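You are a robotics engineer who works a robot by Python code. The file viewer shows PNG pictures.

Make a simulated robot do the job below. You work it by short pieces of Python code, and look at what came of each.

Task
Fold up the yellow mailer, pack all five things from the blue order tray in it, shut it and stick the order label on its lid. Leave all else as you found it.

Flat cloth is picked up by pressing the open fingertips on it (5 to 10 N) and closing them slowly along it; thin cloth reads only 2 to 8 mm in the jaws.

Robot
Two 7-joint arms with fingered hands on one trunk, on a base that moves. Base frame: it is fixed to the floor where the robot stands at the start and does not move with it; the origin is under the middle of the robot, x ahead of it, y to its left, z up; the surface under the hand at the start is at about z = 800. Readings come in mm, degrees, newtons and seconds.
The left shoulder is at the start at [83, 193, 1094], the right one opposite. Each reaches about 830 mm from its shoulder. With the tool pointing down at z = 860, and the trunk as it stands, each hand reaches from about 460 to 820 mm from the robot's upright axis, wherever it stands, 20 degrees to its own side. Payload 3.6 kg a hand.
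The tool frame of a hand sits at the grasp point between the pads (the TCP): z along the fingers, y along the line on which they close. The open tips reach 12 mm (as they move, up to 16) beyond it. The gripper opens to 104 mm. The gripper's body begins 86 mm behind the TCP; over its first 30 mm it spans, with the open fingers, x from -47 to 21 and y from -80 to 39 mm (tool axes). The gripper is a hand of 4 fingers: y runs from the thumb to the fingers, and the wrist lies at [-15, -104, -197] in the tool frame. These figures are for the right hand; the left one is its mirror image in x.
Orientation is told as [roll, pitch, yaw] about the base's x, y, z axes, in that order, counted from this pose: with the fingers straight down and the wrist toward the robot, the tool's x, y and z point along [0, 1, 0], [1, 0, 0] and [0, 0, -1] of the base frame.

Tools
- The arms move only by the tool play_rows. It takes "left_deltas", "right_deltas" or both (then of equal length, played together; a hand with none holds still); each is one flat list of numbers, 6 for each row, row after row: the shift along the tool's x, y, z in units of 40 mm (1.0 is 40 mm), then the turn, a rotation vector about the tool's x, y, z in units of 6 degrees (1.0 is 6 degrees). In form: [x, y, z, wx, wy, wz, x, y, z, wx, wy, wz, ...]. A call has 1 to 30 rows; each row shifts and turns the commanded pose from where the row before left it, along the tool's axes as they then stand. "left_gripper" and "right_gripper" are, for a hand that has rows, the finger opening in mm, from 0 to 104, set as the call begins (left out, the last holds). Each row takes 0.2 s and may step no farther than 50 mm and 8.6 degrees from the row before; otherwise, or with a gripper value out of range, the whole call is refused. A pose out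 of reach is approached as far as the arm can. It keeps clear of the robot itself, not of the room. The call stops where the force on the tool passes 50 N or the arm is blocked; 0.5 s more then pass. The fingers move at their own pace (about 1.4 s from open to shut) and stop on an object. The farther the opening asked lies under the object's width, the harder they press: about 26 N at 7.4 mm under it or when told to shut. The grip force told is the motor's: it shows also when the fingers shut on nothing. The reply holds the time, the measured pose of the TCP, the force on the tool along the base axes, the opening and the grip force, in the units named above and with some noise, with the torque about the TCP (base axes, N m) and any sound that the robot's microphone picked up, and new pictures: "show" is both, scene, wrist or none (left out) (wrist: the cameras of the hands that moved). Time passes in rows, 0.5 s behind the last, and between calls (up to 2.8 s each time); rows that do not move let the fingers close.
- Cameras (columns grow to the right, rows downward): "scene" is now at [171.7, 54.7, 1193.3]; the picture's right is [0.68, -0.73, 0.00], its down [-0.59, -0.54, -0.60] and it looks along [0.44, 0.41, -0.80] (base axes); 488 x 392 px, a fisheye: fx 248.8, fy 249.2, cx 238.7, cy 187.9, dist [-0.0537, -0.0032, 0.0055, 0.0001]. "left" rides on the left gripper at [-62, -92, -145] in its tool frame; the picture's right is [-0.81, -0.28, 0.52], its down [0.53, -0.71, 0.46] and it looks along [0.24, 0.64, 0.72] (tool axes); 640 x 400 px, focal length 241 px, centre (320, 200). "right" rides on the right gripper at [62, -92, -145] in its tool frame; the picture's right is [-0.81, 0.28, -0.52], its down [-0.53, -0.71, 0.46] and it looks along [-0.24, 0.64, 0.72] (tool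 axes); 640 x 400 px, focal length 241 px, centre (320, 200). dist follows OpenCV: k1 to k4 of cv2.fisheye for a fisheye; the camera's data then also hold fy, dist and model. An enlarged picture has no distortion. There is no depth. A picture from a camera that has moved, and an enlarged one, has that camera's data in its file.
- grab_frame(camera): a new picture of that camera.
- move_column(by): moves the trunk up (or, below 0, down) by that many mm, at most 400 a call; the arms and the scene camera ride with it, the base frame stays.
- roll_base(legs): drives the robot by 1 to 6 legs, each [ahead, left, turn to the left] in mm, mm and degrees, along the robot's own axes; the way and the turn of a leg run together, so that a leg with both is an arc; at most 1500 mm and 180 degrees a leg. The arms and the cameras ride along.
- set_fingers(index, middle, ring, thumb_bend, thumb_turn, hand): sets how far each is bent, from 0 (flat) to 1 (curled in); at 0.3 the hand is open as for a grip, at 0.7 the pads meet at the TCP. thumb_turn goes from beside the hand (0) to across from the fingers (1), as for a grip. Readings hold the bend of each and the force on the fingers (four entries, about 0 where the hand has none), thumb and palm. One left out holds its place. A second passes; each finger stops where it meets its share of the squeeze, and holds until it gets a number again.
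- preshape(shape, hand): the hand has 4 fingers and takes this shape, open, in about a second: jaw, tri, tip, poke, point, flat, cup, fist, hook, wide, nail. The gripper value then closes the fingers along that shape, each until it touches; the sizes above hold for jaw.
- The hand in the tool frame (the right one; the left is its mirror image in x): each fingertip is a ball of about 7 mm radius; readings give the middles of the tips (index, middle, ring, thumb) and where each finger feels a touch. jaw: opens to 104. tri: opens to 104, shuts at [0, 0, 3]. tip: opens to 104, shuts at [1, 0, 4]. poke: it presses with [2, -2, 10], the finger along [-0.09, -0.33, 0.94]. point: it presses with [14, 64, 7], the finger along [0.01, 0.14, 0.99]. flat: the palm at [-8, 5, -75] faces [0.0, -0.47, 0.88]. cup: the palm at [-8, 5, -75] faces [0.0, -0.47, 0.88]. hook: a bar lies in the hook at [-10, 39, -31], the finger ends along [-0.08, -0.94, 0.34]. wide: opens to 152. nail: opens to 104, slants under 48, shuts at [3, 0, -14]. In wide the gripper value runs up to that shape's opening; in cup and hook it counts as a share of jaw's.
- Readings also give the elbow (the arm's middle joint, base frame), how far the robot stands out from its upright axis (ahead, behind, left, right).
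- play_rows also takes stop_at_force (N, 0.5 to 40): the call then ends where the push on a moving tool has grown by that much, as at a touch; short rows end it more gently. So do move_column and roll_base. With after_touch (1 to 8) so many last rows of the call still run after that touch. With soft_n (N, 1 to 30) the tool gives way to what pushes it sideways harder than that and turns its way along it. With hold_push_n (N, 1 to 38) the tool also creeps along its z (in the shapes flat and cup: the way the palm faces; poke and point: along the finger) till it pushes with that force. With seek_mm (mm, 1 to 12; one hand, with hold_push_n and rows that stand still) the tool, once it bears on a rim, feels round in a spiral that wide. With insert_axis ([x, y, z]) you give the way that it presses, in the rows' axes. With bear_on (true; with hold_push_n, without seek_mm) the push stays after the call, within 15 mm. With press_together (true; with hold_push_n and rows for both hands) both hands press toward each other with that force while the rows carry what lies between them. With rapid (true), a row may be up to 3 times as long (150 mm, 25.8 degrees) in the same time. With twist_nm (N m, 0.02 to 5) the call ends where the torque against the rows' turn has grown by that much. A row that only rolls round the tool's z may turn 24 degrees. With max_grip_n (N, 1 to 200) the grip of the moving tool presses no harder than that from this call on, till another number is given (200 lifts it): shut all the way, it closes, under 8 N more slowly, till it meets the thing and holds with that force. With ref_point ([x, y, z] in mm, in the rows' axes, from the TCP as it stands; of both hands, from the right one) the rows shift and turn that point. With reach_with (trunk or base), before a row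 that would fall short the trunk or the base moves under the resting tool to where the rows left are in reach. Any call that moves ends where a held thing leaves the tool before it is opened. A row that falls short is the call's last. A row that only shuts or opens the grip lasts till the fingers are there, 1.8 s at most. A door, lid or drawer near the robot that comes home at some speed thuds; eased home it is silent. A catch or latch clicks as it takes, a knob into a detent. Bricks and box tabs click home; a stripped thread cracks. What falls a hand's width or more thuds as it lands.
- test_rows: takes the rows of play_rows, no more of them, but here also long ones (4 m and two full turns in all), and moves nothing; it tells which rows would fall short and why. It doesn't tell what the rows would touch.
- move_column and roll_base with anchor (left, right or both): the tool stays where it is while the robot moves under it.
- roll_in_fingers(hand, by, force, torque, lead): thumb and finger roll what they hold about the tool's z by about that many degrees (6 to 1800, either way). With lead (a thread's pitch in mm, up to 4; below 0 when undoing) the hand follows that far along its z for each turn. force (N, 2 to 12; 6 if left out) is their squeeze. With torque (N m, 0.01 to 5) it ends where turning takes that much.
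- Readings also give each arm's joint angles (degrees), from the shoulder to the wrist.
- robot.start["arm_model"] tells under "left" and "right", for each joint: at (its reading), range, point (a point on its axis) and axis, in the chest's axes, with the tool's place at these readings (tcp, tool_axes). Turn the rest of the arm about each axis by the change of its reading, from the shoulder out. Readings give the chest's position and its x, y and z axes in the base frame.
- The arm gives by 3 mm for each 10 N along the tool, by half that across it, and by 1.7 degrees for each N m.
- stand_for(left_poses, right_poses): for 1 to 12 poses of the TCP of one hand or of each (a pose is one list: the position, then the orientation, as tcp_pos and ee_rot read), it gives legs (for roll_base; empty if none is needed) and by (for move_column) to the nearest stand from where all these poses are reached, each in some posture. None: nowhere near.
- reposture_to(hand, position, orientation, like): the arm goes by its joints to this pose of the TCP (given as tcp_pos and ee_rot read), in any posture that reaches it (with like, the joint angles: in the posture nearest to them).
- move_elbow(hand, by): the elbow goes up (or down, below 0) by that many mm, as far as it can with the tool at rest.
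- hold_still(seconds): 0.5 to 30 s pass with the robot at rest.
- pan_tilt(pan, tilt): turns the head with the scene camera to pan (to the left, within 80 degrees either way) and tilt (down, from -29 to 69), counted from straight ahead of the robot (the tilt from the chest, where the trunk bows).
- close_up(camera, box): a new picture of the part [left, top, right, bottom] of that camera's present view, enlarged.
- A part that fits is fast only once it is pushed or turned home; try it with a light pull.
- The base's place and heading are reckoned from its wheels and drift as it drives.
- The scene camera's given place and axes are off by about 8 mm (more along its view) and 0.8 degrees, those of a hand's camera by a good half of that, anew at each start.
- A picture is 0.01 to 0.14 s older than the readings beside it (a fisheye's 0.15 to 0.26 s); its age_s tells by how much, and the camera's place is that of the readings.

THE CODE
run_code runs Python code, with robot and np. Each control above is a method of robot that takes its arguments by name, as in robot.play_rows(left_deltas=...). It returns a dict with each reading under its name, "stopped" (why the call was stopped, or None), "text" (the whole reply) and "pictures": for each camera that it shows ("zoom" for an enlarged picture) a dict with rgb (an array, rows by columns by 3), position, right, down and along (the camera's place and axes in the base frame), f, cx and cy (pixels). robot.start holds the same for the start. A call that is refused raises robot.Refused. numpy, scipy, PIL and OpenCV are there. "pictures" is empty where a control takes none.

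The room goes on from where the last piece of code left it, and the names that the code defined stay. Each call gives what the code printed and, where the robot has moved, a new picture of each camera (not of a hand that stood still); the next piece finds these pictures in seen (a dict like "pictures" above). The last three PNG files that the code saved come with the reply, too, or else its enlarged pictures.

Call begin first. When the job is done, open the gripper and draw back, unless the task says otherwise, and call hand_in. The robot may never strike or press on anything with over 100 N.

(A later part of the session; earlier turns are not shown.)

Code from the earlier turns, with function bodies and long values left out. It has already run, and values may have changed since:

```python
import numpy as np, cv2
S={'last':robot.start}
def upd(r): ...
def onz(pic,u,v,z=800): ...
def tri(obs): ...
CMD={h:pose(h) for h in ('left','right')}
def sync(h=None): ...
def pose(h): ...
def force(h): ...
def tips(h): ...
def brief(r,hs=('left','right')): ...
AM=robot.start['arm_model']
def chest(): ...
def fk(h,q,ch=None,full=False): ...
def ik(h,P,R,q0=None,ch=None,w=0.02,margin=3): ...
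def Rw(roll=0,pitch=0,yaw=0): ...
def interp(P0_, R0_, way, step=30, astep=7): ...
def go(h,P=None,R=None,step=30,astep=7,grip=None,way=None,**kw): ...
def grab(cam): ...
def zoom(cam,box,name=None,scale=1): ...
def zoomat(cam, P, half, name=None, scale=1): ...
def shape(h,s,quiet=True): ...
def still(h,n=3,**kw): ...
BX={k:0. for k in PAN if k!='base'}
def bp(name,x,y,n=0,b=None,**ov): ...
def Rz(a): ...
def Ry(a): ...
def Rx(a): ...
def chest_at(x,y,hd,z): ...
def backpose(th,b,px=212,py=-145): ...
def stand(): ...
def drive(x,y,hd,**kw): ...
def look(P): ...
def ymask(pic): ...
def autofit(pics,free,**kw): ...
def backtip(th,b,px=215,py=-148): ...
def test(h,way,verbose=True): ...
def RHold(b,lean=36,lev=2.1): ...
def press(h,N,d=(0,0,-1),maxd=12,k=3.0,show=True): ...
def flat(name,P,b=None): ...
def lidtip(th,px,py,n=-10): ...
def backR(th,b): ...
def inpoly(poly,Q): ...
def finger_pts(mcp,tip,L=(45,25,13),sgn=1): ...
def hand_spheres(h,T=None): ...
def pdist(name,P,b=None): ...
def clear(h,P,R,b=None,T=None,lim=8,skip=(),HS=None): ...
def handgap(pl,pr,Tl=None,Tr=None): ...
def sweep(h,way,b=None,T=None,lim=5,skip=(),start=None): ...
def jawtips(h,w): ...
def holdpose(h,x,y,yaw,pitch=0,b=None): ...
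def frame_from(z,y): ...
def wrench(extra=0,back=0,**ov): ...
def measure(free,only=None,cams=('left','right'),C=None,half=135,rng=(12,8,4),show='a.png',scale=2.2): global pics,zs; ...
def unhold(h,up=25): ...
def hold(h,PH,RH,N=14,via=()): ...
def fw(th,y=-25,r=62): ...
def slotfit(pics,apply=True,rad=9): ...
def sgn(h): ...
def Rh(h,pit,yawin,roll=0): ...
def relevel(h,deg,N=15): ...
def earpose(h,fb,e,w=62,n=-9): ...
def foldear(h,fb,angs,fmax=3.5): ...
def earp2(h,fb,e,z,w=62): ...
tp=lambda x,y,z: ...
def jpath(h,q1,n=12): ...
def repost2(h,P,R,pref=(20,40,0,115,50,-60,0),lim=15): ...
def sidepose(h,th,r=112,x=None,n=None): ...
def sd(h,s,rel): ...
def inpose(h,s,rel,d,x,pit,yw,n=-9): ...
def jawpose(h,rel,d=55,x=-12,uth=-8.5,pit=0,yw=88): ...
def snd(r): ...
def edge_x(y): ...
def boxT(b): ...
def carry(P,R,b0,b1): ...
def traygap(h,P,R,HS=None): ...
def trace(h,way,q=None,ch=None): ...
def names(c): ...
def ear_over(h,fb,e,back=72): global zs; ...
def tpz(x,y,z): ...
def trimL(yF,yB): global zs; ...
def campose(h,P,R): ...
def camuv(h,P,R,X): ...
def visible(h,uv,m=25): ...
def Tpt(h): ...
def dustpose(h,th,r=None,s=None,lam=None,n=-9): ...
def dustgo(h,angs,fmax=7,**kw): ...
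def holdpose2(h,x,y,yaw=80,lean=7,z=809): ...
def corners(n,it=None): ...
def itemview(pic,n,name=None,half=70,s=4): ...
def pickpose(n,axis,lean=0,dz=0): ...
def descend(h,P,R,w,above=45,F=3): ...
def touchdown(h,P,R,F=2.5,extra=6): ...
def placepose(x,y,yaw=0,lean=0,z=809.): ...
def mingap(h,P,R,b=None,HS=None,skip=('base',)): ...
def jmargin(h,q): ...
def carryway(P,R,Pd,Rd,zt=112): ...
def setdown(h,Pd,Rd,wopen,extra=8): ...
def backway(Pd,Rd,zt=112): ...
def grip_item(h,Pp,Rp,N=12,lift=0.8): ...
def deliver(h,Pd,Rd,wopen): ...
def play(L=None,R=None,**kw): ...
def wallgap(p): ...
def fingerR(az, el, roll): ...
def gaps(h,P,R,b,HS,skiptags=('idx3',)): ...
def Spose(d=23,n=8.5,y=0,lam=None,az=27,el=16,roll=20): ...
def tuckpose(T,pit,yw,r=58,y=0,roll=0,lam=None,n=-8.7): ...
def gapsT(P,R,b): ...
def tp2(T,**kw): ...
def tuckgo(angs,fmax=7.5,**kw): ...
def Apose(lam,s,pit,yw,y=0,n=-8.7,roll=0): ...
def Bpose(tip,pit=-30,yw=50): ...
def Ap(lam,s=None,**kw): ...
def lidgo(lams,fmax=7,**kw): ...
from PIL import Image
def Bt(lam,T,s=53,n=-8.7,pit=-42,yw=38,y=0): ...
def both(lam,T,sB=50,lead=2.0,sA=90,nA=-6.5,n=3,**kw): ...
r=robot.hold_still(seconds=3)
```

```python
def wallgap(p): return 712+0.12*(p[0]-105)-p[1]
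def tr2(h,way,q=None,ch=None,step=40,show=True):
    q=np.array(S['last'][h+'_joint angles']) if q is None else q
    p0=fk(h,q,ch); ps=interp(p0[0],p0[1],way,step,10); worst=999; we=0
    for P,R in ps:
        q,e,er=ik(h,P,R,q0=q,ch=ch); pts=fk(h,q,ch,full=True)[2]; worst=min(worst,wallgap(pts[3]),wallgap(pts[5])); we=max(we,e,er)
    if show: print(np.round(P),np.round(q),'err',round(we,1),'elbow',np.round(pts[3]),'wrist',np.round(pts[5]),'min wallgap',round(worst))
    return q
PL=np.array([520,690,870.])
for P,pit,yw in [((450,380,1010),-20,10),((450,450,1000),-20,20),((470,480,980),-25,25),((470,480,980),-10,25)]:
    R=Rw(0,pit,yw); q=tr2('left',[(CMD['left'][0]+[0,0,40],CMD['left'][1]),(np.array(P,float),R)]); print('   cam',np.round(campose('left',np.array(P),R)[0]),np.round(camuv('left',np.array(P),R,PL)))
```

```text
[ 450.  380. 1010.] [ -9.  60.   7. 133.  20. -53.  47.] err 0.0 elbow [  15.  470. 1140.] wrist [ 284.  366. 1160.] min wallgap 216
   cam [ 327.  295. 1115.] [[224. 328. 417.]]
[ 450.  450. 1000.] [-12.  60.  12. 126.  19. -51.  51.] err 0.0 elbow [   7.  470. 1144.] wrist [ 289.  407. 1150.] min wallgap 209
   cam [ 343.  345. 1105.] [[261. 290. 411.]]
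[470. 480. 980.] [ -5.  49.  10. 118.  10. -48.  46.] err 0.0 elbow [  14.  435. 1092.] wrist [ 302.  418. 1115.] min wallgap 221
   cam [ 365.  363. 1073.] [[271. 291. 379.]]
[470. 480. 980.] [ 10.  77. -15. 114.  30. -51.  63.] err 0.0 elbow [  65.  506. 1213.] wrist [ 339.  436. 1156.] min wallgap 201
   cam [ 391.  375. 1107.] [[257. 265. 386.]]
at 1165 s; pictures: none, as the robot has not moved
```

```python
r=go('right',CMD['right'][0]+np.array([-10,-90,70]),step=25,quiet=True)
r=go('left',way=[(CMD['left'][0]+[0,0,40],CMD['left'][1]),(np.array([470,480,980.]),Rw(0,-25,25))],step=30,astep=7,quiet=True); brief(r,('left',))
zl=zoomat('left',PL+[60,0,-10],70,'a.png',2)
zs=zoomat('scene',[770,450,900],55,'b.png',2.5)
```

```text
L p=[469.4 479.1 979.4] rpy=[  0.3 -25.1  24.9] F=[0.  0.4 0.3] T=[0.0, 0.0, -0.01] w=95.9 gf=0.0 ff=[0.1, 0.1, 0.0, 0.1, 0.1, 0.0] q=[ -7  57   6 119   6 -47  58]
  >> left joints allow a turn about the tool's z of: [40.0, -260.0]
  >> stops so far: 1
at 1170 s; pictures: scene, right, left, a.png, b.png
```

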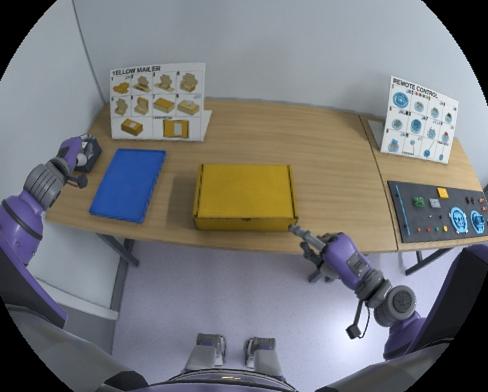

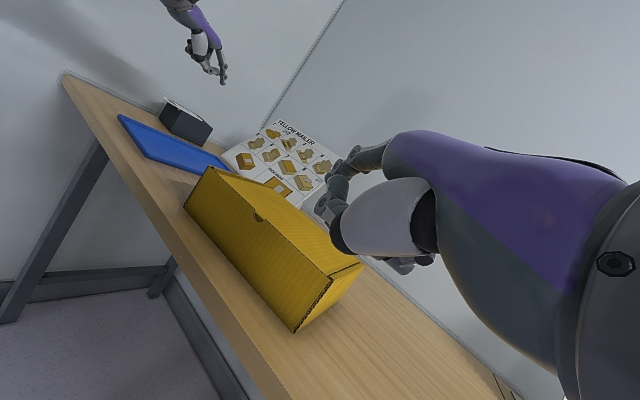

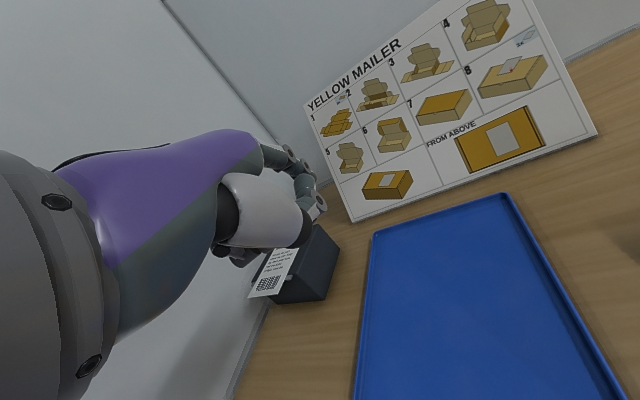

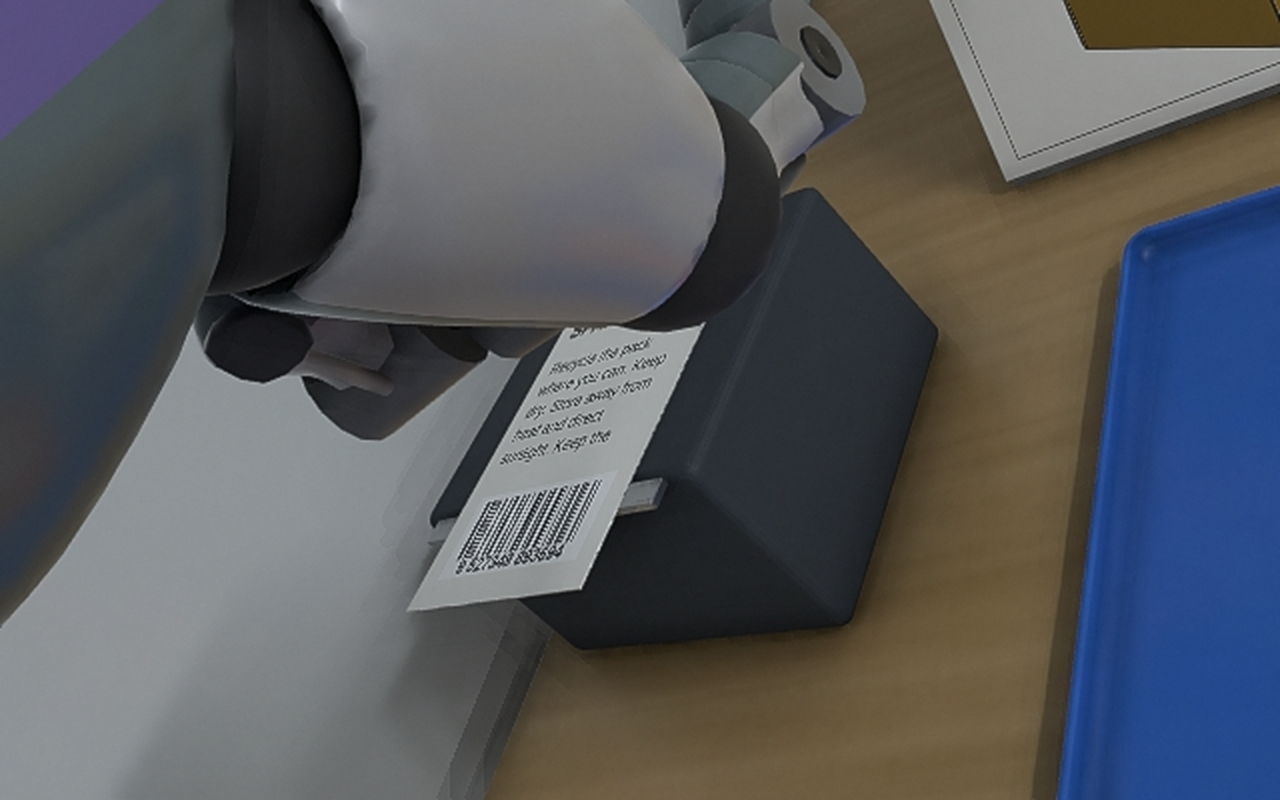

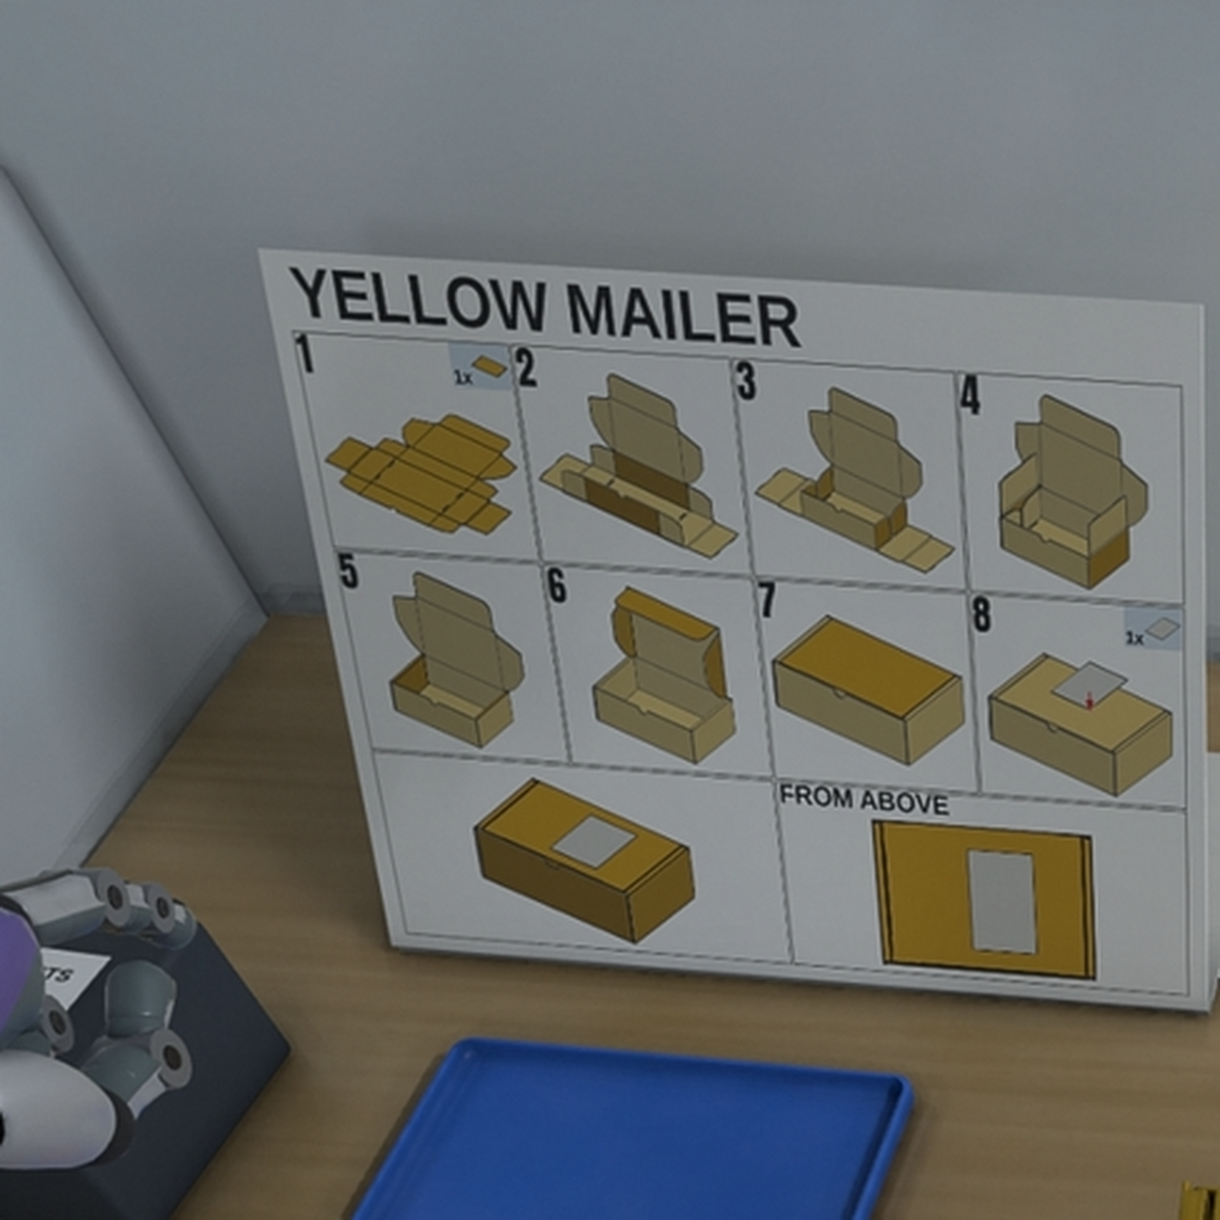

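```python
V={'l1':zl}
zsheet=zoom('left',[440,95,570,185],'a.png',2)
V['r1']=zoomat('right',PL+[60,0,-20],45,'b.png',2)
R=Rw(0,-35,-15); P=np.array([450,430,1000.])
print(np.round(camuv('left',P,R,PL)),np.round(campose('left',P,R)[0]))
for P,pit,yw in [((450,430,1000),-35,-15),((450,430,1000),-25,45),((430,480,1000),-10,55),((470,520,1020),-30,50)]:
    R=Rw(0,pit,yw); q=tr2('left',[(np.array(P,float),R)]); print('   cam',np.round(campose('left',np.array(P),R)[0]),np.round(camuv('left',np.array(P),R,[PL,PL+[130,0,0]])))
```

```text
[[194. 447. 272.]] [ 281.  411. 1066.]
[ 450.  430. 1000.] [-38.  74.  22. 109.  13.   9.  54.] err 0.0 elbow [   0.  499. 1225.] wrist [ 262.  496. 1102.] min wallgap 200
   cam [ 281.  411. 1066.] [[194. 447. 272.]
 [222. 356. 398.]]
[ 450.  430. 1000.] [  5.  42.  -5. 131. -13. -82.  62.] err 0.0 elbow [  51.  407. 1056.] wrist [ 314.  315. 1135.] min wallgap 268
   cam [ 392.  284. 1093.] [[299. 248. 466.]
 [334. 202. 526.]]
[ 430.  480. 1000.] [ 11.  52.   0. 124.  11. -92.  66.] err 0.0 elbow [  70.  449. 1098.] wrist [ 339.  376. 1176.] min wallgap 245
   cam [ 414.  350. 1127.] [[316. 197. 436.]
 [354. 145. 467.]]
[ 470.  520. 1020.] [  7.  47.   2. 120. -10. -73.  64.] err 0.0 elbow [  58.  429. 1076.] wrist [ 337.  385. 1139.] min wallgap 254
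   cam [ 420.  364. 1100.] [[341. 276. 389.]
 [383. 220. 442.]]
at 1170 s; pictures: a.png, b.png
```

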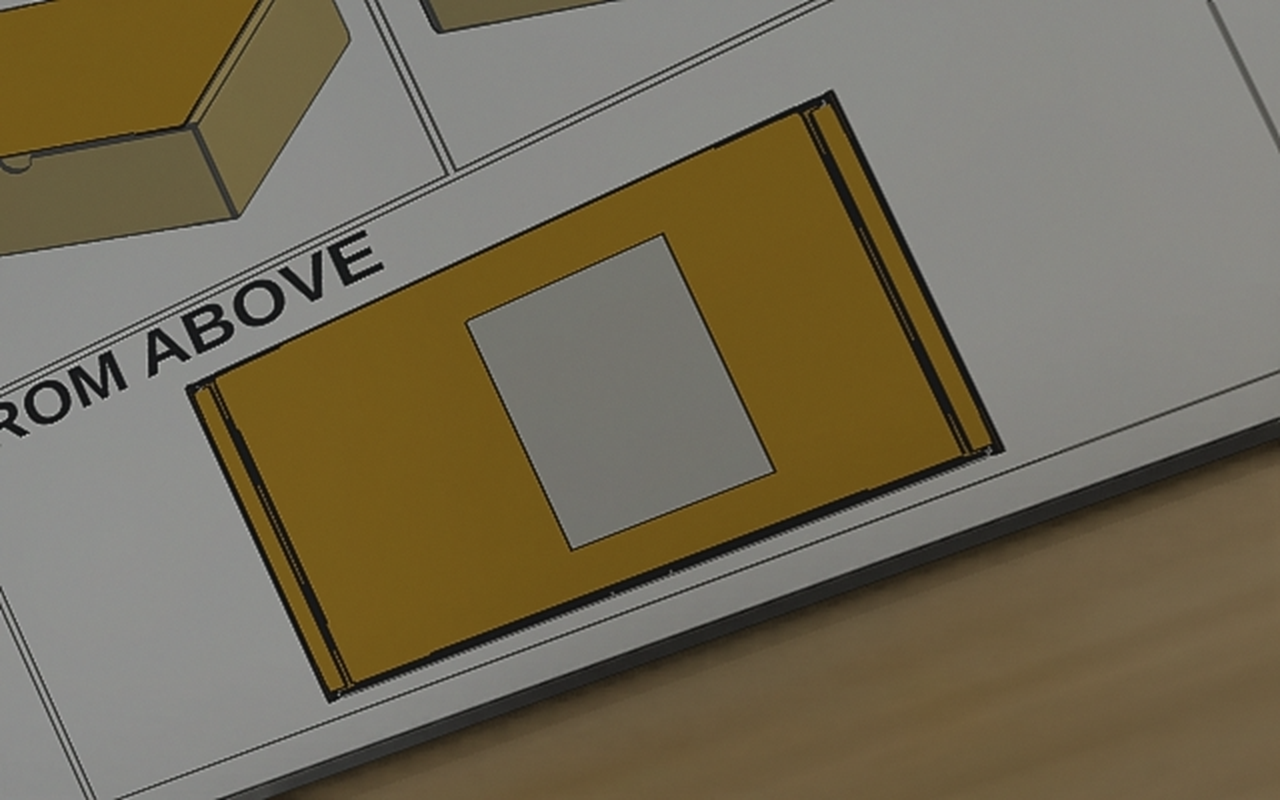

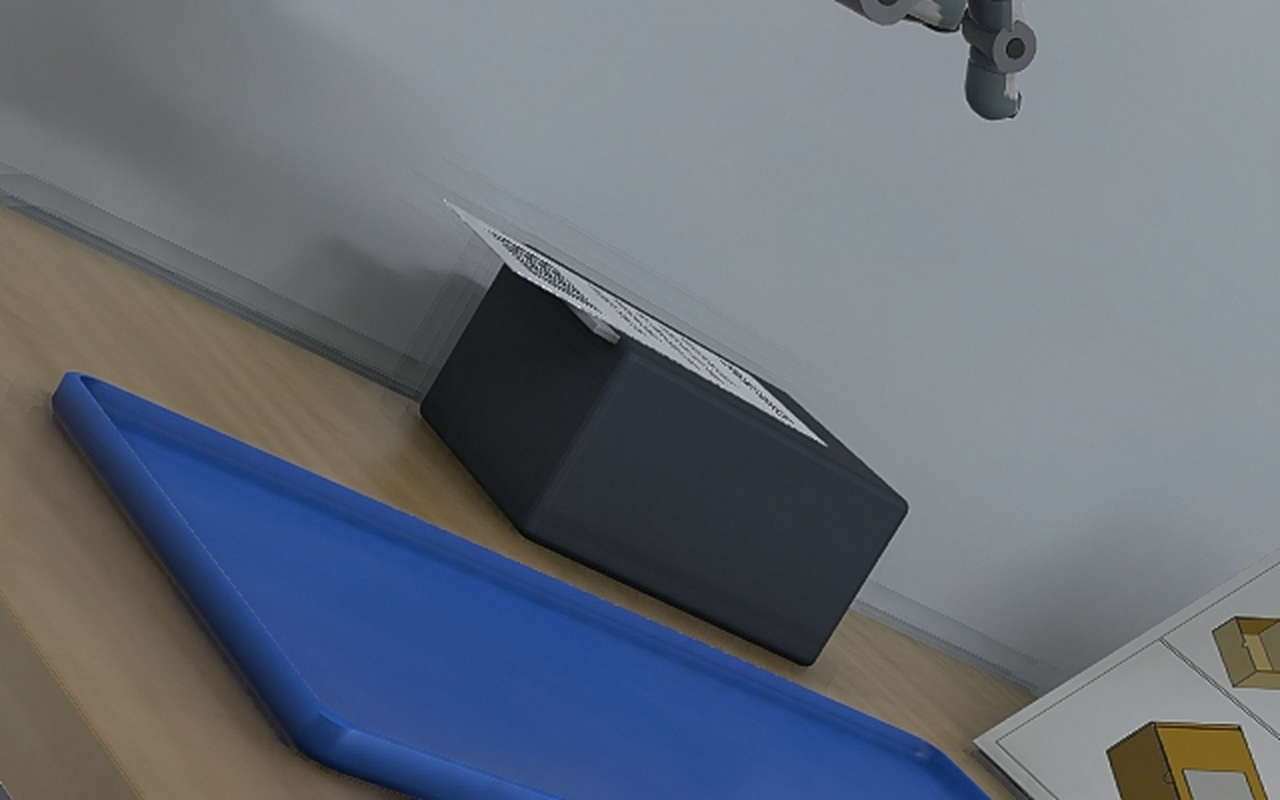

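```python
Hh=cv2.getPerspectiveTransform(np.float32([[187,387],[833,91],[1004,451],[330,702]]),np.float32([[83,127],[83,-127],[-83,-127],[-83,127]]))
print(cv2.perspectiveTransform(np.float32([[[466,322],[664,233],[776,471],[571,550]]]),Hh))
P=np.array([500,560,1010.]); R=Rw(0,-42,30)
q=tr2('left',[(P,R)]); print('   cam',np.round(campose('left',np.array(P),R)[0]),np.round(camuv('left',np.array(P),R,[PL,PL+[130,0,0]])))
r=go('left',P,R,step=25,quiet=True); brief(r,('left',))
V['l2']=zoomat('left',PL+[60,0,0],70,'a.png',2)
```

```text
[[[ 56.9  18.1]
  [ 57.3 -58. ]
  [-56.7 -58.2]
  [-56.7  18.2]]]
[ 500.  560. 1010.] [ -2.  46.  12. 106. -10. -31.  59.] err 0.0 elbow [  25.  427. 1080.] wrist [ 311.  468. 1087.] min wallgap 251
   cam [ 388.  424. 1056.] [[327. 350. 297.]
 [367. 278. 389.]]
L p=[ 500.2  558.3 1010.1] rpy=[  0.3 -42.2  30.1] F=[ 0.4 -0.9 -0.3] T=[-0.01, 0.0, -0.01] w=95.9 gf=0.1 ff=[0.0, 0.0, 0.0, 0.0, 0.0, 0.0] q=[ -2  46  12 106 -12 -31  60]
  >> left joints allow a turn about the tool's z of: [280.0, -310.0]
  >> stops so far: 1
at 1172 s; pictures: scene, left, a.png
```

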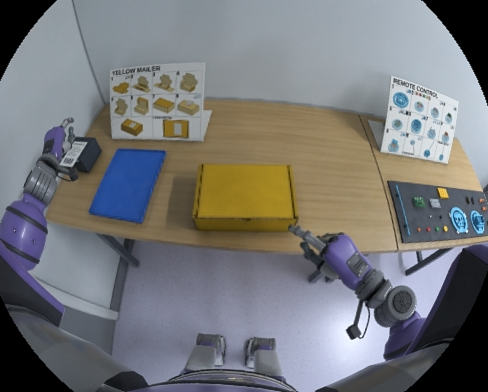

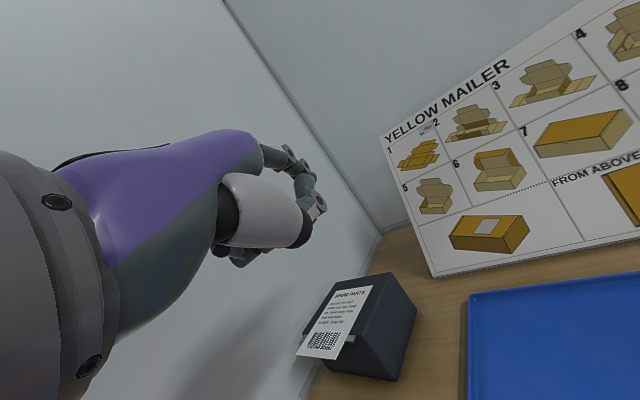

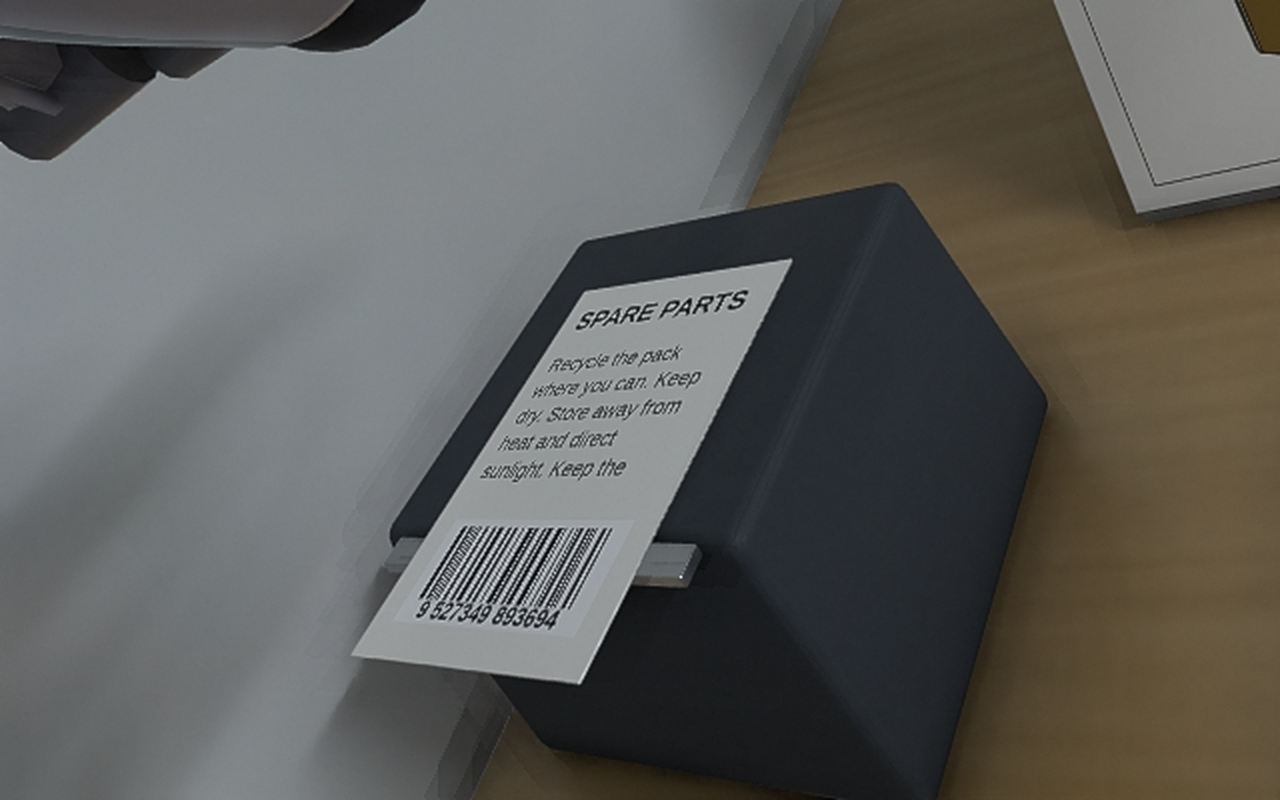

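```python
def t2(*o): 
    P,e=tri([(V[k],u/2,v/2) for k,u,v in o]); print(np.round(P,1),np.round(e,1)); return P
FL=t2(('l1',408,610),('r1',444,199),('l2',351,655))
FR=t2(('l1',582,589),('r1',513,272),('l2',581,684))
BR=t2(('r1',827,445),('l2',792,259))
print('printer')
t2(('l1',690,470),('r1',627,345),('l2',735,547))
t2(('l1',812,190),('r1',907,505),('l2',897,185))
t2(('l1',938,332),('r1',808,664),('l2',1047,402))
t2(('l1',848,624),('r1',527,533))
t2(('l1',578,649),('r1',421,412),('l2',548,748))
t2(('l1',657,505),('r1',614,339),('l2',687,577))
for z in (875,880,885,890):
    c=np.array([onz(V['l2'],u/2,v/2,z) for u,v in [(351,655),(581,684),(792,259),(585,292)]])
    print(z,np.round(c[:,:2],1).tolist(),np.round(np.linalg.norm(c-np.roll(c,-1,0),axis=1),1))
# wall line
print([np.round(onz(V['l2'],u/2,v/2,801)) for u,v in [(470,800),(512,712),(748,205),(840,0)]])
```

```text
[505.2 730.3 874.5] [1.4 3.5 2.2]
[508.  656.1 873. ] [1.6 3.3 1.7]
[624.4 661.2 873.2] [2.1 2.1]
printer
[539.8 634.2 873. ] [0.6 2.2 1.6]
[650.1 641.1 870.3] [1.8 2.9 1.1]
[648.8 639.3 799.2] [1.6 3.  1.4]
[542.3 635.  800.5] [3.1 3.1]
[538.1 752.7 799.6] [2.  4.  2.1]
[536.  646.2 870.1] [3.6 6.4 2.8]
875 [[502.8, 730.1], [505.0, 653.6], [618.9, 657.8], [616.5, 733.2]] [ 76.5 114.   75.4 113.8]
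880 [[499.6, 721.4], [501.7, 647.1], [612.5, 651.2], [610.1, 724.4]] [ 74.3 110.8  73.3 110.5]
885 [[496.4, 712.7], [498.5, 640.5], [606.0, 644.5], [603.7, 715.6]] [ 72.2 107.6  71.2 107.3]
890 [[493.3, 703.9], [495.2, 634.0], [599.6, 637.8], [597.3, 706.8]] [ 70.  104.4  69.1 104.1]
[array([518., 769., 801.]), array([542., 771., 801.]), array([750., 796., 801.]), array([898., 817., 801.])]
at 1172 s; pictures: none, as the robot has not moved
```

```python
print(AM['left']['range'])
r=shape('left','tri'); r=still('left',8,grip=24,quiet=True); print(r['left_fingertips'],r['left_bend'],r['left_grip_width'])
Image.fromarray(grab('left')['rgb']).save('b.png')
zoomat('right',pose('left')[0],45,'a.png',2)
```

```text
[[-66.0, 170.0], [-23.0, 147.0], [-147.0, 147.0], [2.0, 144.0], [-164.0, 164.0], [-115.0, 115.0], [-172.0, 172.0]]
[[-8.4, 19.5, 4.1], [8.9, 19.1, 3.1], [25.1, -7.7, -54.8], [0.1, -19.6, 3.1]] [0.6, 0.61, 0.95, 0.62, 1.0] 21.7
at 1176 s; pictures: scene, left, b.png, a.png
```

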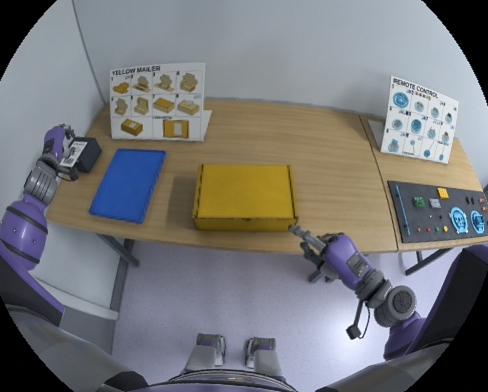

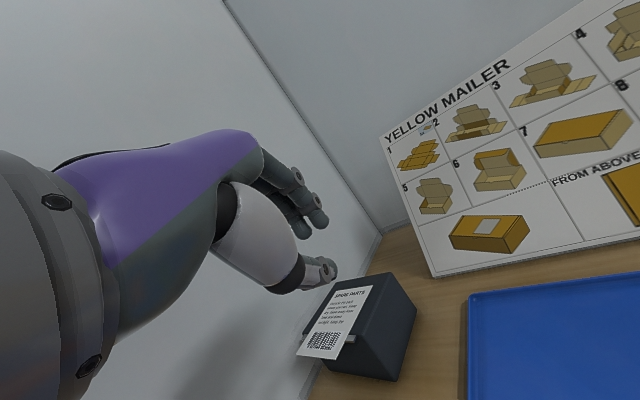

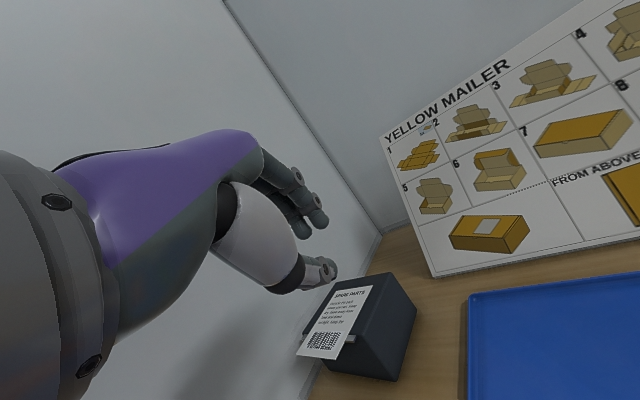

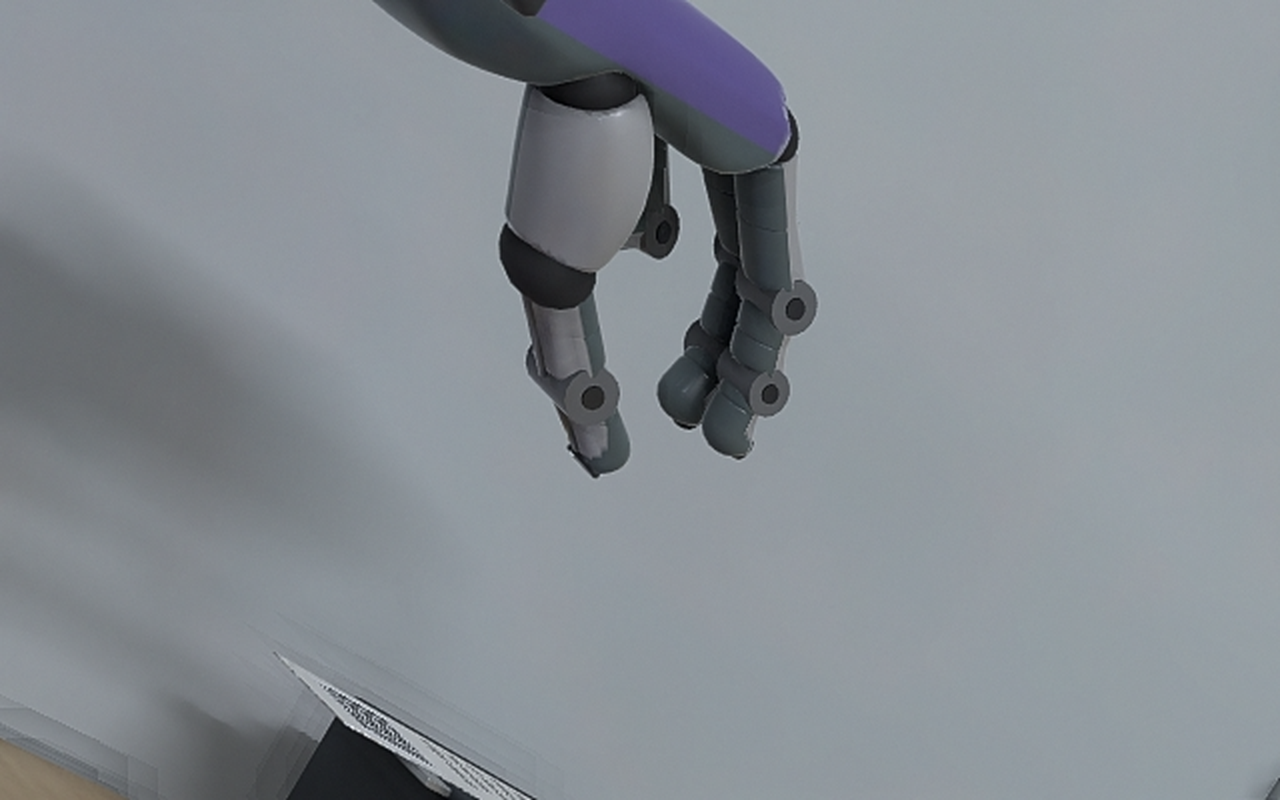

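```python
LC=np.array([[503.8,731,874],[506.4,654.8,874],[620.3,658.8,874],[617.7,735,874]])
LYAW=2.0
def Rflip(yaw,tilt=0): return Rw(0,-90+tilt,yaw)@Rz(180)
G=(LC[0]+LC[1])/2+Rz(LYAW)@[13,0,0]
HT=hand_spheres('left')
def roomgaps(P,R,HS=None):
    A,tags=HS or HT; W=np.array(P)+A[:,:3]@R.T
    dt=np.hypot(np.maximum(0,edge_x(W[:,1])-W[:,0]),np.maximum(W[:,2]-801,0))-A[:,3]
    dw=712+0.12*(W[:,0]-105)-W[:,1]-A[:,3]
    Q=(W-[539,693,837])@Rz(2); dp=np.linalg.norm(np.maximum(np.abs(Q-[56,0,0])-[56,60,36],0),axis=1)-A[:,3]
    db=np.linalg.norm(np.maximum(np.abs(Q-[-3,0,34])-[3,50,2],0),axis=1)-A[:,3]
    return {k:(round(float(d.min())),tags[d.argmin()]) for k,d in (('table',dt),('wall',dw),('printer',dp),('bar',db))}
for yw in (15,20,25,30):
    R=Rflip(yw); P=G-R@[0,0,3.5]; print(yw,np.round(P),roomgaps(P,R))
print(np.round(Rflip(25),2))
rng_=np.random.default_rng(1)
def allik(h,P,R,ch=None,n=25,pref=(10,40,0,100,0,-30,0)):
    out=[]; rg=np.array(AM[h]['range'])
    for i in range(n):
        q0=np.array(pref,float)+rng_.normal(0,1,7)*[20,15,25,15,90,50,110]
        q,e,er=ik(h,P,R,q0=q0,ch=ch,margin=4)
        if e<1 and er<.5: out.append(q)
    return out
R=Rflip(25); P=G-R@[0,0,3.5]
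for q in allik('left',P,R):
    pts=fk('left',q,full=True)[2]; print(np.round(q),np.round(pts[3]),np.round(pts[5]),round(wallgap(pts[3])))
```

```text
15 [515. 692. 874.] {'table': (27, 'idx1'), 'wall': (3, 'cam'), 'printer': (12, 'mid3'), 'bar': (12, 'mid3')}
20 [515. 692. 874.] {'table': (27, 'idx1'), 'wall': (18, 'cam'), 'printer': (12, 'mid3'), 'bar': (12, 'mid3')}
25 [515. 692. 874.] {'table': (27, 'idx1'), 'wall': (33, 'cam'), 'printer': (11, 'mid3'), 'bar': (11, 'mid3')}
30 [515. 692. 874.] {'table': (27, 'idx1'), 'wall': (47, 'cam'), 'printer': (10, 'mid3'), 'bar': (11, 'mid3')}
[[ 0.4 -0.   0.9]
 [-0.9 -0.   0.4]
 [ 0.  -1.  -0. ]]
[  43.   61.  -62.   51.   26.   -1. -119.] [ 143.  475. 1151.] [342. 595. 978.] 241
[ 44.  62. -65.  51. -10.  -1. -81.] [ 145.  476. 1153.] [342. 595. 978.] 241
[  29.   53.  -26.   51. -107.   12.  -10.] [ 127.  454. 1111.] [342. 595. 978.] 260
[  26.   38.   12.   51. -122.   28.  -30.] [ 138.  408. 1063.] [342. 595. 978.] 308
[  26.   46.   -6.   51. -114.   20.  -20.] [ 127.  434. 1086.] [342. 595. 978.] 281
[ 44.  62. -64.  51.  -2.  -1. -89.] [ 144.  476. 1153.] [342. 595. 978.] 241
[ 37.  22.  49.  51.  35. -43. 125.] [ 195.  354. 1043.] [342. 595. 978.] 368
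[ 44.  62. -64.  51.  -7.  -1. -84.] [ 144.  476. 1153.] [342. 595. 978.] 241
[  43.   62.  -63.   51.   12.   -1. -104.] [ 144.  476. 1152.] [342. 595. 978.] 241
[ 45.  62. -66.  51. -24.  -1. -66.] [ 145.  476. 1154.] [342. 595. 978.] 240
[ 44.  62. -65.  51. -14.  -1. -77.] [ 145.  476. 1153.] [342. 595. 978.] 241
[  43.   61.  -61.   51.   33.   -1. -126.] [ 143.  475. 1150.] [342. 595. 978.] 241
[ 26.  38.  11.  51.  58. -27. 150.] [ 137.  410. 1064.] [342. 595. 978.] 306
[  26.   50.  -15.   51. -111.   16.  -15.] [ 126.  444. 1097.] [342. 595. 978.] 271
[ 26.  39.   9.  51.  59. -27. 151.] [ 135.  412. 1066.] [342. 595. 978.] 303
[ 47.  62. -70.  51. -56.  -2. -32.] [ 148.  477. 1157.] [342. 595. 978.] 240
[ 44.  62. -65.  51. -17.  -1. -74.] [ 145.  476. 1153.] [342. 595. 978.] 241
[  43.   61.  -61.   51.   37.   -1. -130.] [ 143.  475. 1150.] [342. 595. 978.] 242
[ 45.  62. -67.  51. -35.  -1. -55.] [ 146.  477. 1155.] [342. 595. 978.] 240
[ 45.  62. -66.  51. -23.  -1. -68.] [ 145.  476. 1154.] [342. 595. 978.] 241
[ 44.  62. -65.  51.  -8.  -1. -83.] [ 144.  476. 1153.] [342. 595. 978.] 241
[ 45.  62. -65.  51. -20.  -1. -71.] [ 145.  476. 1154.] [342. 595. 978.] 241
[  43.   62.  -63.   51. -160.    1.   68.] [ 143.  475. 1151.] [342. 595. 978.] 241
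[ 45.  62. -65.  51. 158.   1. 111.] [ 145.  476. 1154.] [342. 595. 978.] 241
[  38.   60.  -51.   51.   69.   -4. -168.] [ 137.  471. 1140.] [343. 595. 978.] 245
at 1176 s; pictures: none, as the robot has not moved
```

```python
GY=28.0   # hand yaw at the printer
def placepose(tilt,far=(57,-20,78),L=101,Rrel=None):
    Rl=Rz(BX['yaw'])@Ry(tilt)            # label frame: x toward its far end, sloping down
    Rh_=Rl@(Rz(-LYAW)@Rflip(GY) if Rrel is None else Rrel)
    g=bp('base',*far)-Rl@[L,0,0]
    return g-Rh_@[0,0,3.5],Rh_
Tsh=[[-8.4,7,4],[8.9,7,3],[25.1,-7.7,-54.8],[0,-7,3]]
HTs=hand_spheres('left',Tsh); HTo=hand_spheres('left',[[-8.4,13,4],[8.9,13,3],[25.1,-7.7,-54.8],[0,-13,3]])
for t in (12,15,18,22):
    P,R=placepose(t); print(t,np.round(P),clear('left',P,R,HS=HTs,lim=15),'|',clear('left',P,R,HS=HTo,lim=15))
def chest_at(x,y,hd,dz=0):
    cp,cR=chest(); p,h0=stand(); Rr=Rz(hd-h0); return np.r_[x,y,dz]+Rr@(cp-np.r_[p,0]),Rr@cR
P,R=placepose(18)
for st in [(81,8,7.2),(60,-150,10),(60,-250,15),(60,-300,25),(30,-200,20),(80,-350,30)]:
    ch=chest_at(*st); q,e,er=ik('left',P,R,q0=[10,40,0,90,-110,30,-20],ch=ch); pts=fk('left',q,ch,full=True)[2]
    print(st,np.round(q),round(e,1),round(er,1),np.round(pts[3]),np.round(pts[5]))
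```

```text
12 [491.  40. 902.] F/idx1 -6, F/idx2 -6, F/ring1 -2, lid/idx1 -2, lid/idx2 -2, T/idx1 -2, T/idx2 -2 | F/mid1 -8, F/idx1 -8, F/idx2 -8, lid/idx2 -6, T/idx2 -6, lid/idx1 -5, T/idx1 -5
15 [492.  40. 907.] F/idx1 -1, F/idx2 -1, lid/idx1 5, lid/idx2 5, T/idx1 5, T/idx2 5, F/ring1 5 | F/idx1 -6, F/idx2 -6, F/mid1 -2, F/mid2 0, lid/idx1 0, lid/idx2 0, T/idx1 0
18 [494.  40. 912.] F/idx1 6, F/idx2 6, lid/idx1 12, lid/idx2 12, T/idx1 12, T/idx2 12, F/ring1 12 | F/idx1 1, F/idx2 1, F/mid1 5, F/mid2 6, lid/idx1 7, lid/idx2 7, T/idx1 7
22 [496.  41. 919.]  | F/idx1 10, F/idx2 10, F/mid1 15, F/mid2 15
(81, 8, 7.2) [  62.   -1.  -91.   87. -161.  110.  109.] 0.0 0.0 [ 319.  200. 1091.] [ 384.  -81. 1065.]
(60, -150, 10) [  64.   23.  -88.  102. -161.  101.  101.] 0.0 0.0 [ 263.  179. 1108.] [ 384.  -81. 1065.]
(60, -250, 15) [  65.   33.  -86.  103. -161.   90.   92.] 0.0 0.0 [ 207.  140. 1123.] [ 384.  -81. 1065.]
(60, -300, 25) [  66.   28.  -84.   95. -161.   82.   81.] 0.0 0.0 [ 159.   92. 1121.] [ 384.  -81. 1065.]
(30, -200, 20) [  67.   17.  -86.   90. -161.   91.   89.] 0.0 0.0 [ 198.  135. 1114.] [ 384.  -81. 1065.]
(80, -350, 30) [  64.   30.  -81.   94. -161.   77.   73.] 0.0 0.0 [ 134.   55. 1120.] [ 384.  -81. 1065.]
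at 1176 s; pictures: none, as the robot has not moved
```

```python
P,R=placepose(20)
rg=np.array(AM['left']['range'])
for st in [(60,-150,10,0),(20,-250,15,0),(40,-350,25,0),(40,-400,35,0),(60,-450,20,0),(0,-350,30,0),(40,-350,25,-150),(0,-350,30,-150),(60,-450,20,-150)]:
    ch=chest_at(*st); qs=allik('left',P,R,ch=ch,n=14)
    qs.sort(key=lambda q:-np.minimum(q-rg[:,0],rg[:,1]-q).min())
    print(st,len(qs))
    for q in qs[:3]: print('    ',np.round(q),np.round(fk('left',q,ch,full=True)[2][3]))
```

```text
(60, -150, 10, 0) 11
     [  57.   22.  -77.  102.   14. -104.  -89.] [ 244.  170. 1082.]
     [  37.   13.  -53.  102.   -9. -105. -112.] [ 184.  116. 1018.]
     [  39.   14.  -55.  102.   -7. -105. -109.] [ 189.  123. 1023.]
(20, -250, 15, 0) 10
     [ 62.  27. -76.  93.  19. -89. -99.] [ 179.  114. 1109.]
     [  31.    2.  -25.   93.  -20.  -89. -141.] [ 114.  -27. 1005.]
     [  41.   15.  -44.   93.   -4.  -93. -123.] [ 133.   47. 1033.]
(40, -350, 25, 0) 13
     [  59.   27.  -67.   87.   17.  -80. -116.] [ 125.   34. 1100.]
     [  52.   23.  -56.   87.   11.  -82. -124.] [ 116.   12. 1073.]
     [  44.   17.  -41.   87.    1.  -83. -135.] [ 107.  -26. 1043.]
(40, -400, 35, 0) 8
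     [  65.   18.  -70.   73.   21.  -70. -125.] [ 108.  -28. 1113.]
     [  52.   10.  -46.   73.    6.  -74. -141.] [ 101.  -77. 1065.]
     [  49.    7.  -40.   73.    1.  -74. -146.] [ 101.  -94. 1055.]
(60, -450, 20, 0) 14
     [  59.   45.  -67.   88.   26.  -69. -118.] [ 117.   -9. 1136.]
     [  38.   29.  -29.   88.    9.  -76. -143.] [ 101.  -78. 1052.]
     [  38.   29.  -28.   88.    9.  -76. -143.] [ 101.  -80. 1051.]
(0, -350, 30, 0) 11
     [  62.   13.  -64.   70.   15.  -75. -124.] [ 110.  -10. 1100.]
     [  55.    8.  -50.   70.    5.  -76. -134.] [ 104.  -39. 1073.]
     [  54.    8.  -48.   70.    3.  -76. -135.] [ 103.  -43. 1070.]
(40, -350, 25, -150) 9
     [  69.   29.  -58.  101.   27. -100. -122.] [146.  56. 996.]
     [  64.   26.  -51.  101.   22. -102. -127.] [146.  42. 977.]
     [  59.   21.  -43.  101.   15. -104. -134.] [146.  18. 951.]
(0, -350, 30, -150) 13
     [  85.   21.  -78.   85.   39.  -87. -116.] [ 131.   48. 1059.]
     [  84.   20.  -76.   85.   37.  -88. -118.] [ 130.   45. 1052.]
     [  86.   21.  -79.   85. -141.   86.   64.] [ 131.   48. 1063.]
(60, -450, 20, -150) 14
     [  75.   52.  -66.  102.   40.  -85. -122.] [ 119.   21. 1053.]
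     [  57.   42.  -39.  102.   28.  -94. -135.] [123. -11. 985.]
     [  56.   41.  -37.  102.   26.  -95. -137.] [124. -17. 978.]
at 1176 s; pictures: none, as the robot has not moved
```

```python
print(pose('right')[0]); tr2('right',[(np.array([390,-170,1000.]),Rw(0,-30,35))])
r=go('right',np.array([390,-170,1000.]),Rw(0,-30,35),step=25,quiet=True)
tr2('left',[(np.array([480,500,1010.]),Rw(0,-42,28))])
r=go('left',np.array([480,500,1010.]),Rw(0,-42,28),step=25,quiet=True)
r=upd(robot.move_column(by=-150,anchor='both')); sync(); brief(r); print(chest())
R=Rflip(GY); P=G-R@[0,0,3.5]
for PP in (P,P-R[:,2]*70,P-R[:,2]*70+[0,0,90]):
    for q0 in ([20,50,-20,70,10,-30,-120],[40,60,-60,70,30,-30,-120]):
        q,e,er=ik('left',PP,R,q0=q0); print(np.round(PP),np.round(q),round(e,1),np.round(fk('left',q,full=True)[2][3]))
```

```text
[377.3 -87.  930.2]
[ 390. -170. 1000.] [-39.  34.  25. 141.  76. -29. -37.] err 8.3 elbow [ -27. -386. 1114.] wrist [ 251. -305. 1105.] min wallgap 996
[ 480.  500. 1010.] [ -8.  42.  12. 117. -15. -36.  60.] err 0.0 elbow [  -1.  409. 1069.] wrist [ 288.  415. 1087.] min wallgap 282
L p=[ 480.1  500.  1011.5] rpy=[  0.2 -42.3  28.2] F=[-0.4  0.3  0.6] T=[0.0, 0.04, -0.03] w=21.8 gf=0.2 ff=[0.0, 0.1, 0.0, 0.0, 0.1, 0.1] q=[ -8  41  12 118 -16 -36  59]
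R p=[ 389.4 -166.4  993.7] rpy=[  0. -31.  36.] F=[0.2 0.2 0.6] T=[-0.03, 0.02, 0.0] w=96.0 gf=0.1 ff=[0.0, 0.0, 0.0, 0.1, 0.0, 0.1] q=[-66  70  26 144 127  18 -78]
  >> right hand out of reach, approached as far as the arm can: row 1
  >> stops so far: 1
(array([  83.6,    9.4, 1296.4]), array([[ 1. , -0.1,  0.2],
       [ 0.1,  1. ,  0. ],
       [-0.2,  0. ,  1. ]]))
[515. 692. 874.] [  38.   60.  -52.   53.   28.   -6. -125.] 0.0 [ 138.  471. 1141.]
[515. 692. 874.] [  39.   60.  -53.   53.   26.   -6. -122.] 0.0 [ 138.  471. 1142.]
[453. 659. 874.] [   6.   61.  -18.   74.   12.  -14. -119.] 0.0 [  54.  470. 1129.]
[453. 659. 874.] [   7.   62.  -21.   74.    7.  -14. -112.] 0.0 [  56.  473. 1136.]
[453. 659. 964.] [  -9.   74.   -5.   90.   19.  -22. -114.] 0.0 [  35.  500. 1202.]
[453. 659. 964.] [ 27.  86. -54.  90.  -4. -20. -76.] 0.0 [  66.  513. 1252.]
at 1179 s; pictures: scene, right, left
```

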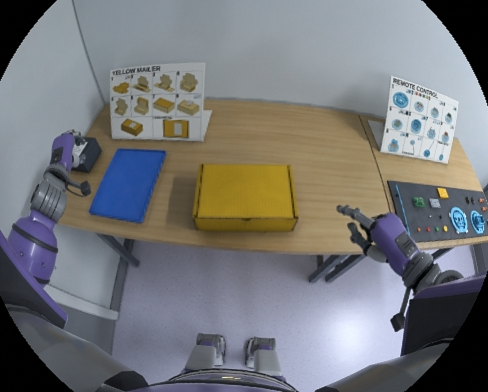

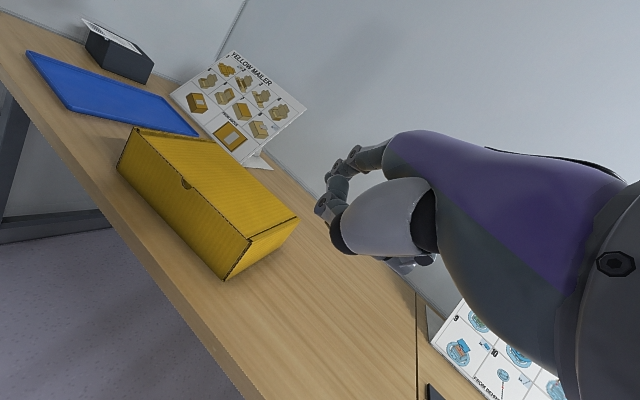

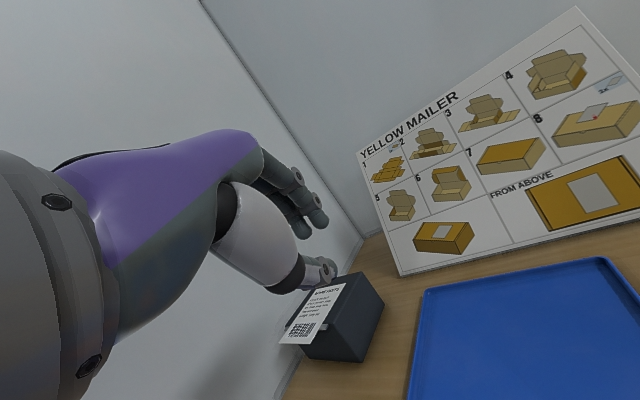

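```python
tr2('right',[(np.array([560,-190,1000.]),Rw(0,-35,20))])
r=go('right',np.array([560,-190,1000.]),Rw(0,-35,20),step=20,quiet=True); brief(r,('right',))
r=upd(robot.move_column(by=-150,anchor='both')); sync(); brief(r); print(chest())
R=Rflip(GY); P=G-R@[0,0,3.5]
for PP in (P,P-R[:,2]*70,P-R[:,2]*70+[0,0,90]):
    for q0 in ([20,50,-20,70,10,-30,-120],[40,60,-60,70,30,-30,-120]):
        q,e,er=ik('left',PP,R,q0=q0); print(np.round(PP),np.round(q),round(e,1),np.round(fk('left',q,full=True)[2][3]))
```

```text
[ 560. -190. 1000.] [-62. 106.  28. 125. 138.  46. -52.] err 0.0 elbow [ 270. -458. 1295.] wrist [ 378. -272. 1102.] min wallgap 999
R p=[ 561.  -189.3 1000.7] rpy=[  0.4 -34.9  19.6] F=[ 0.3  0.1 -0.1] T=[-0.03, -0.03, 0.01] w=96.0 gf=0.1 ff=[0.1, 0.0, 0.0, 0.1, 0.0, 0.1] q=[-53 111  18 126 137  49 -47]
  >> right joints allow a turn about the tool's z of: [30.0, -290.0]
  >> stops so far: 1
L p=[ 479.2  499.4 1010.6] rpy=[  0.2 -42.3  28.2] F=[ 0.3 -0.6 -0.4] T=[0.01, 0.01, -0.01] w=21.8 gf=0.0 ff=[0.0, 0.0, 0.0, 0.1, 0.0, 0.1] q=[ -8  47  19 127 -10 -42  61]
R p=[ 560.9 -189.  1000.4] rpy=[  0.3 -34.8  19.8] F=[-0.6  0.1 -0.2] T=[0.02, 0.0, 0.03] w=96.0 gf=0.0 ff=[0.0, 0.0, 0.0, 0.0, 0.0, 0.0] q=[-28  98   9 135 147  41 -64]
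  >> right hand out of reach, approached as far as the arm can: row 1
  >> stops so far: 1
(array([ 110.3,   12.3, 1255.9]), array([[ 0.9, -0.1,  0.3],
       [ 0.1,  1. ,  0. ],
       [-0.3,  0. ,  0.9]]))
[515. 692. 874.] [  29.   67.  -33.   69.   29.  -14. -127.] 0.0 [ 114.  491. 1120.]
[515. 692. 874.] [  34.   70.  -43.   69.   21.  -12. -114.] 0.0 [ 120.  496. 1132.]
[453. 659. 874.] [  -4.   66.   -3.   87.   13.  -18. -116.] 0.0 [  43.  485. 1121.]
[453. 659. 874.] [  -4.   68.   -5.   87.   10.  -18. -111.] 0.0 [  46.  488. 1127.]
[453. 659. 964.] [ -19.   65.   25.  100.   36.  -31. -140.] 0.0 [  14.  485. 1139.]
[453. 659. 964.] [ 52.  96. -73. 100.  -3. -21. -72.] 0.0 [  69.  517. 1257.]
at 1183 s; pictures: scene, right
```

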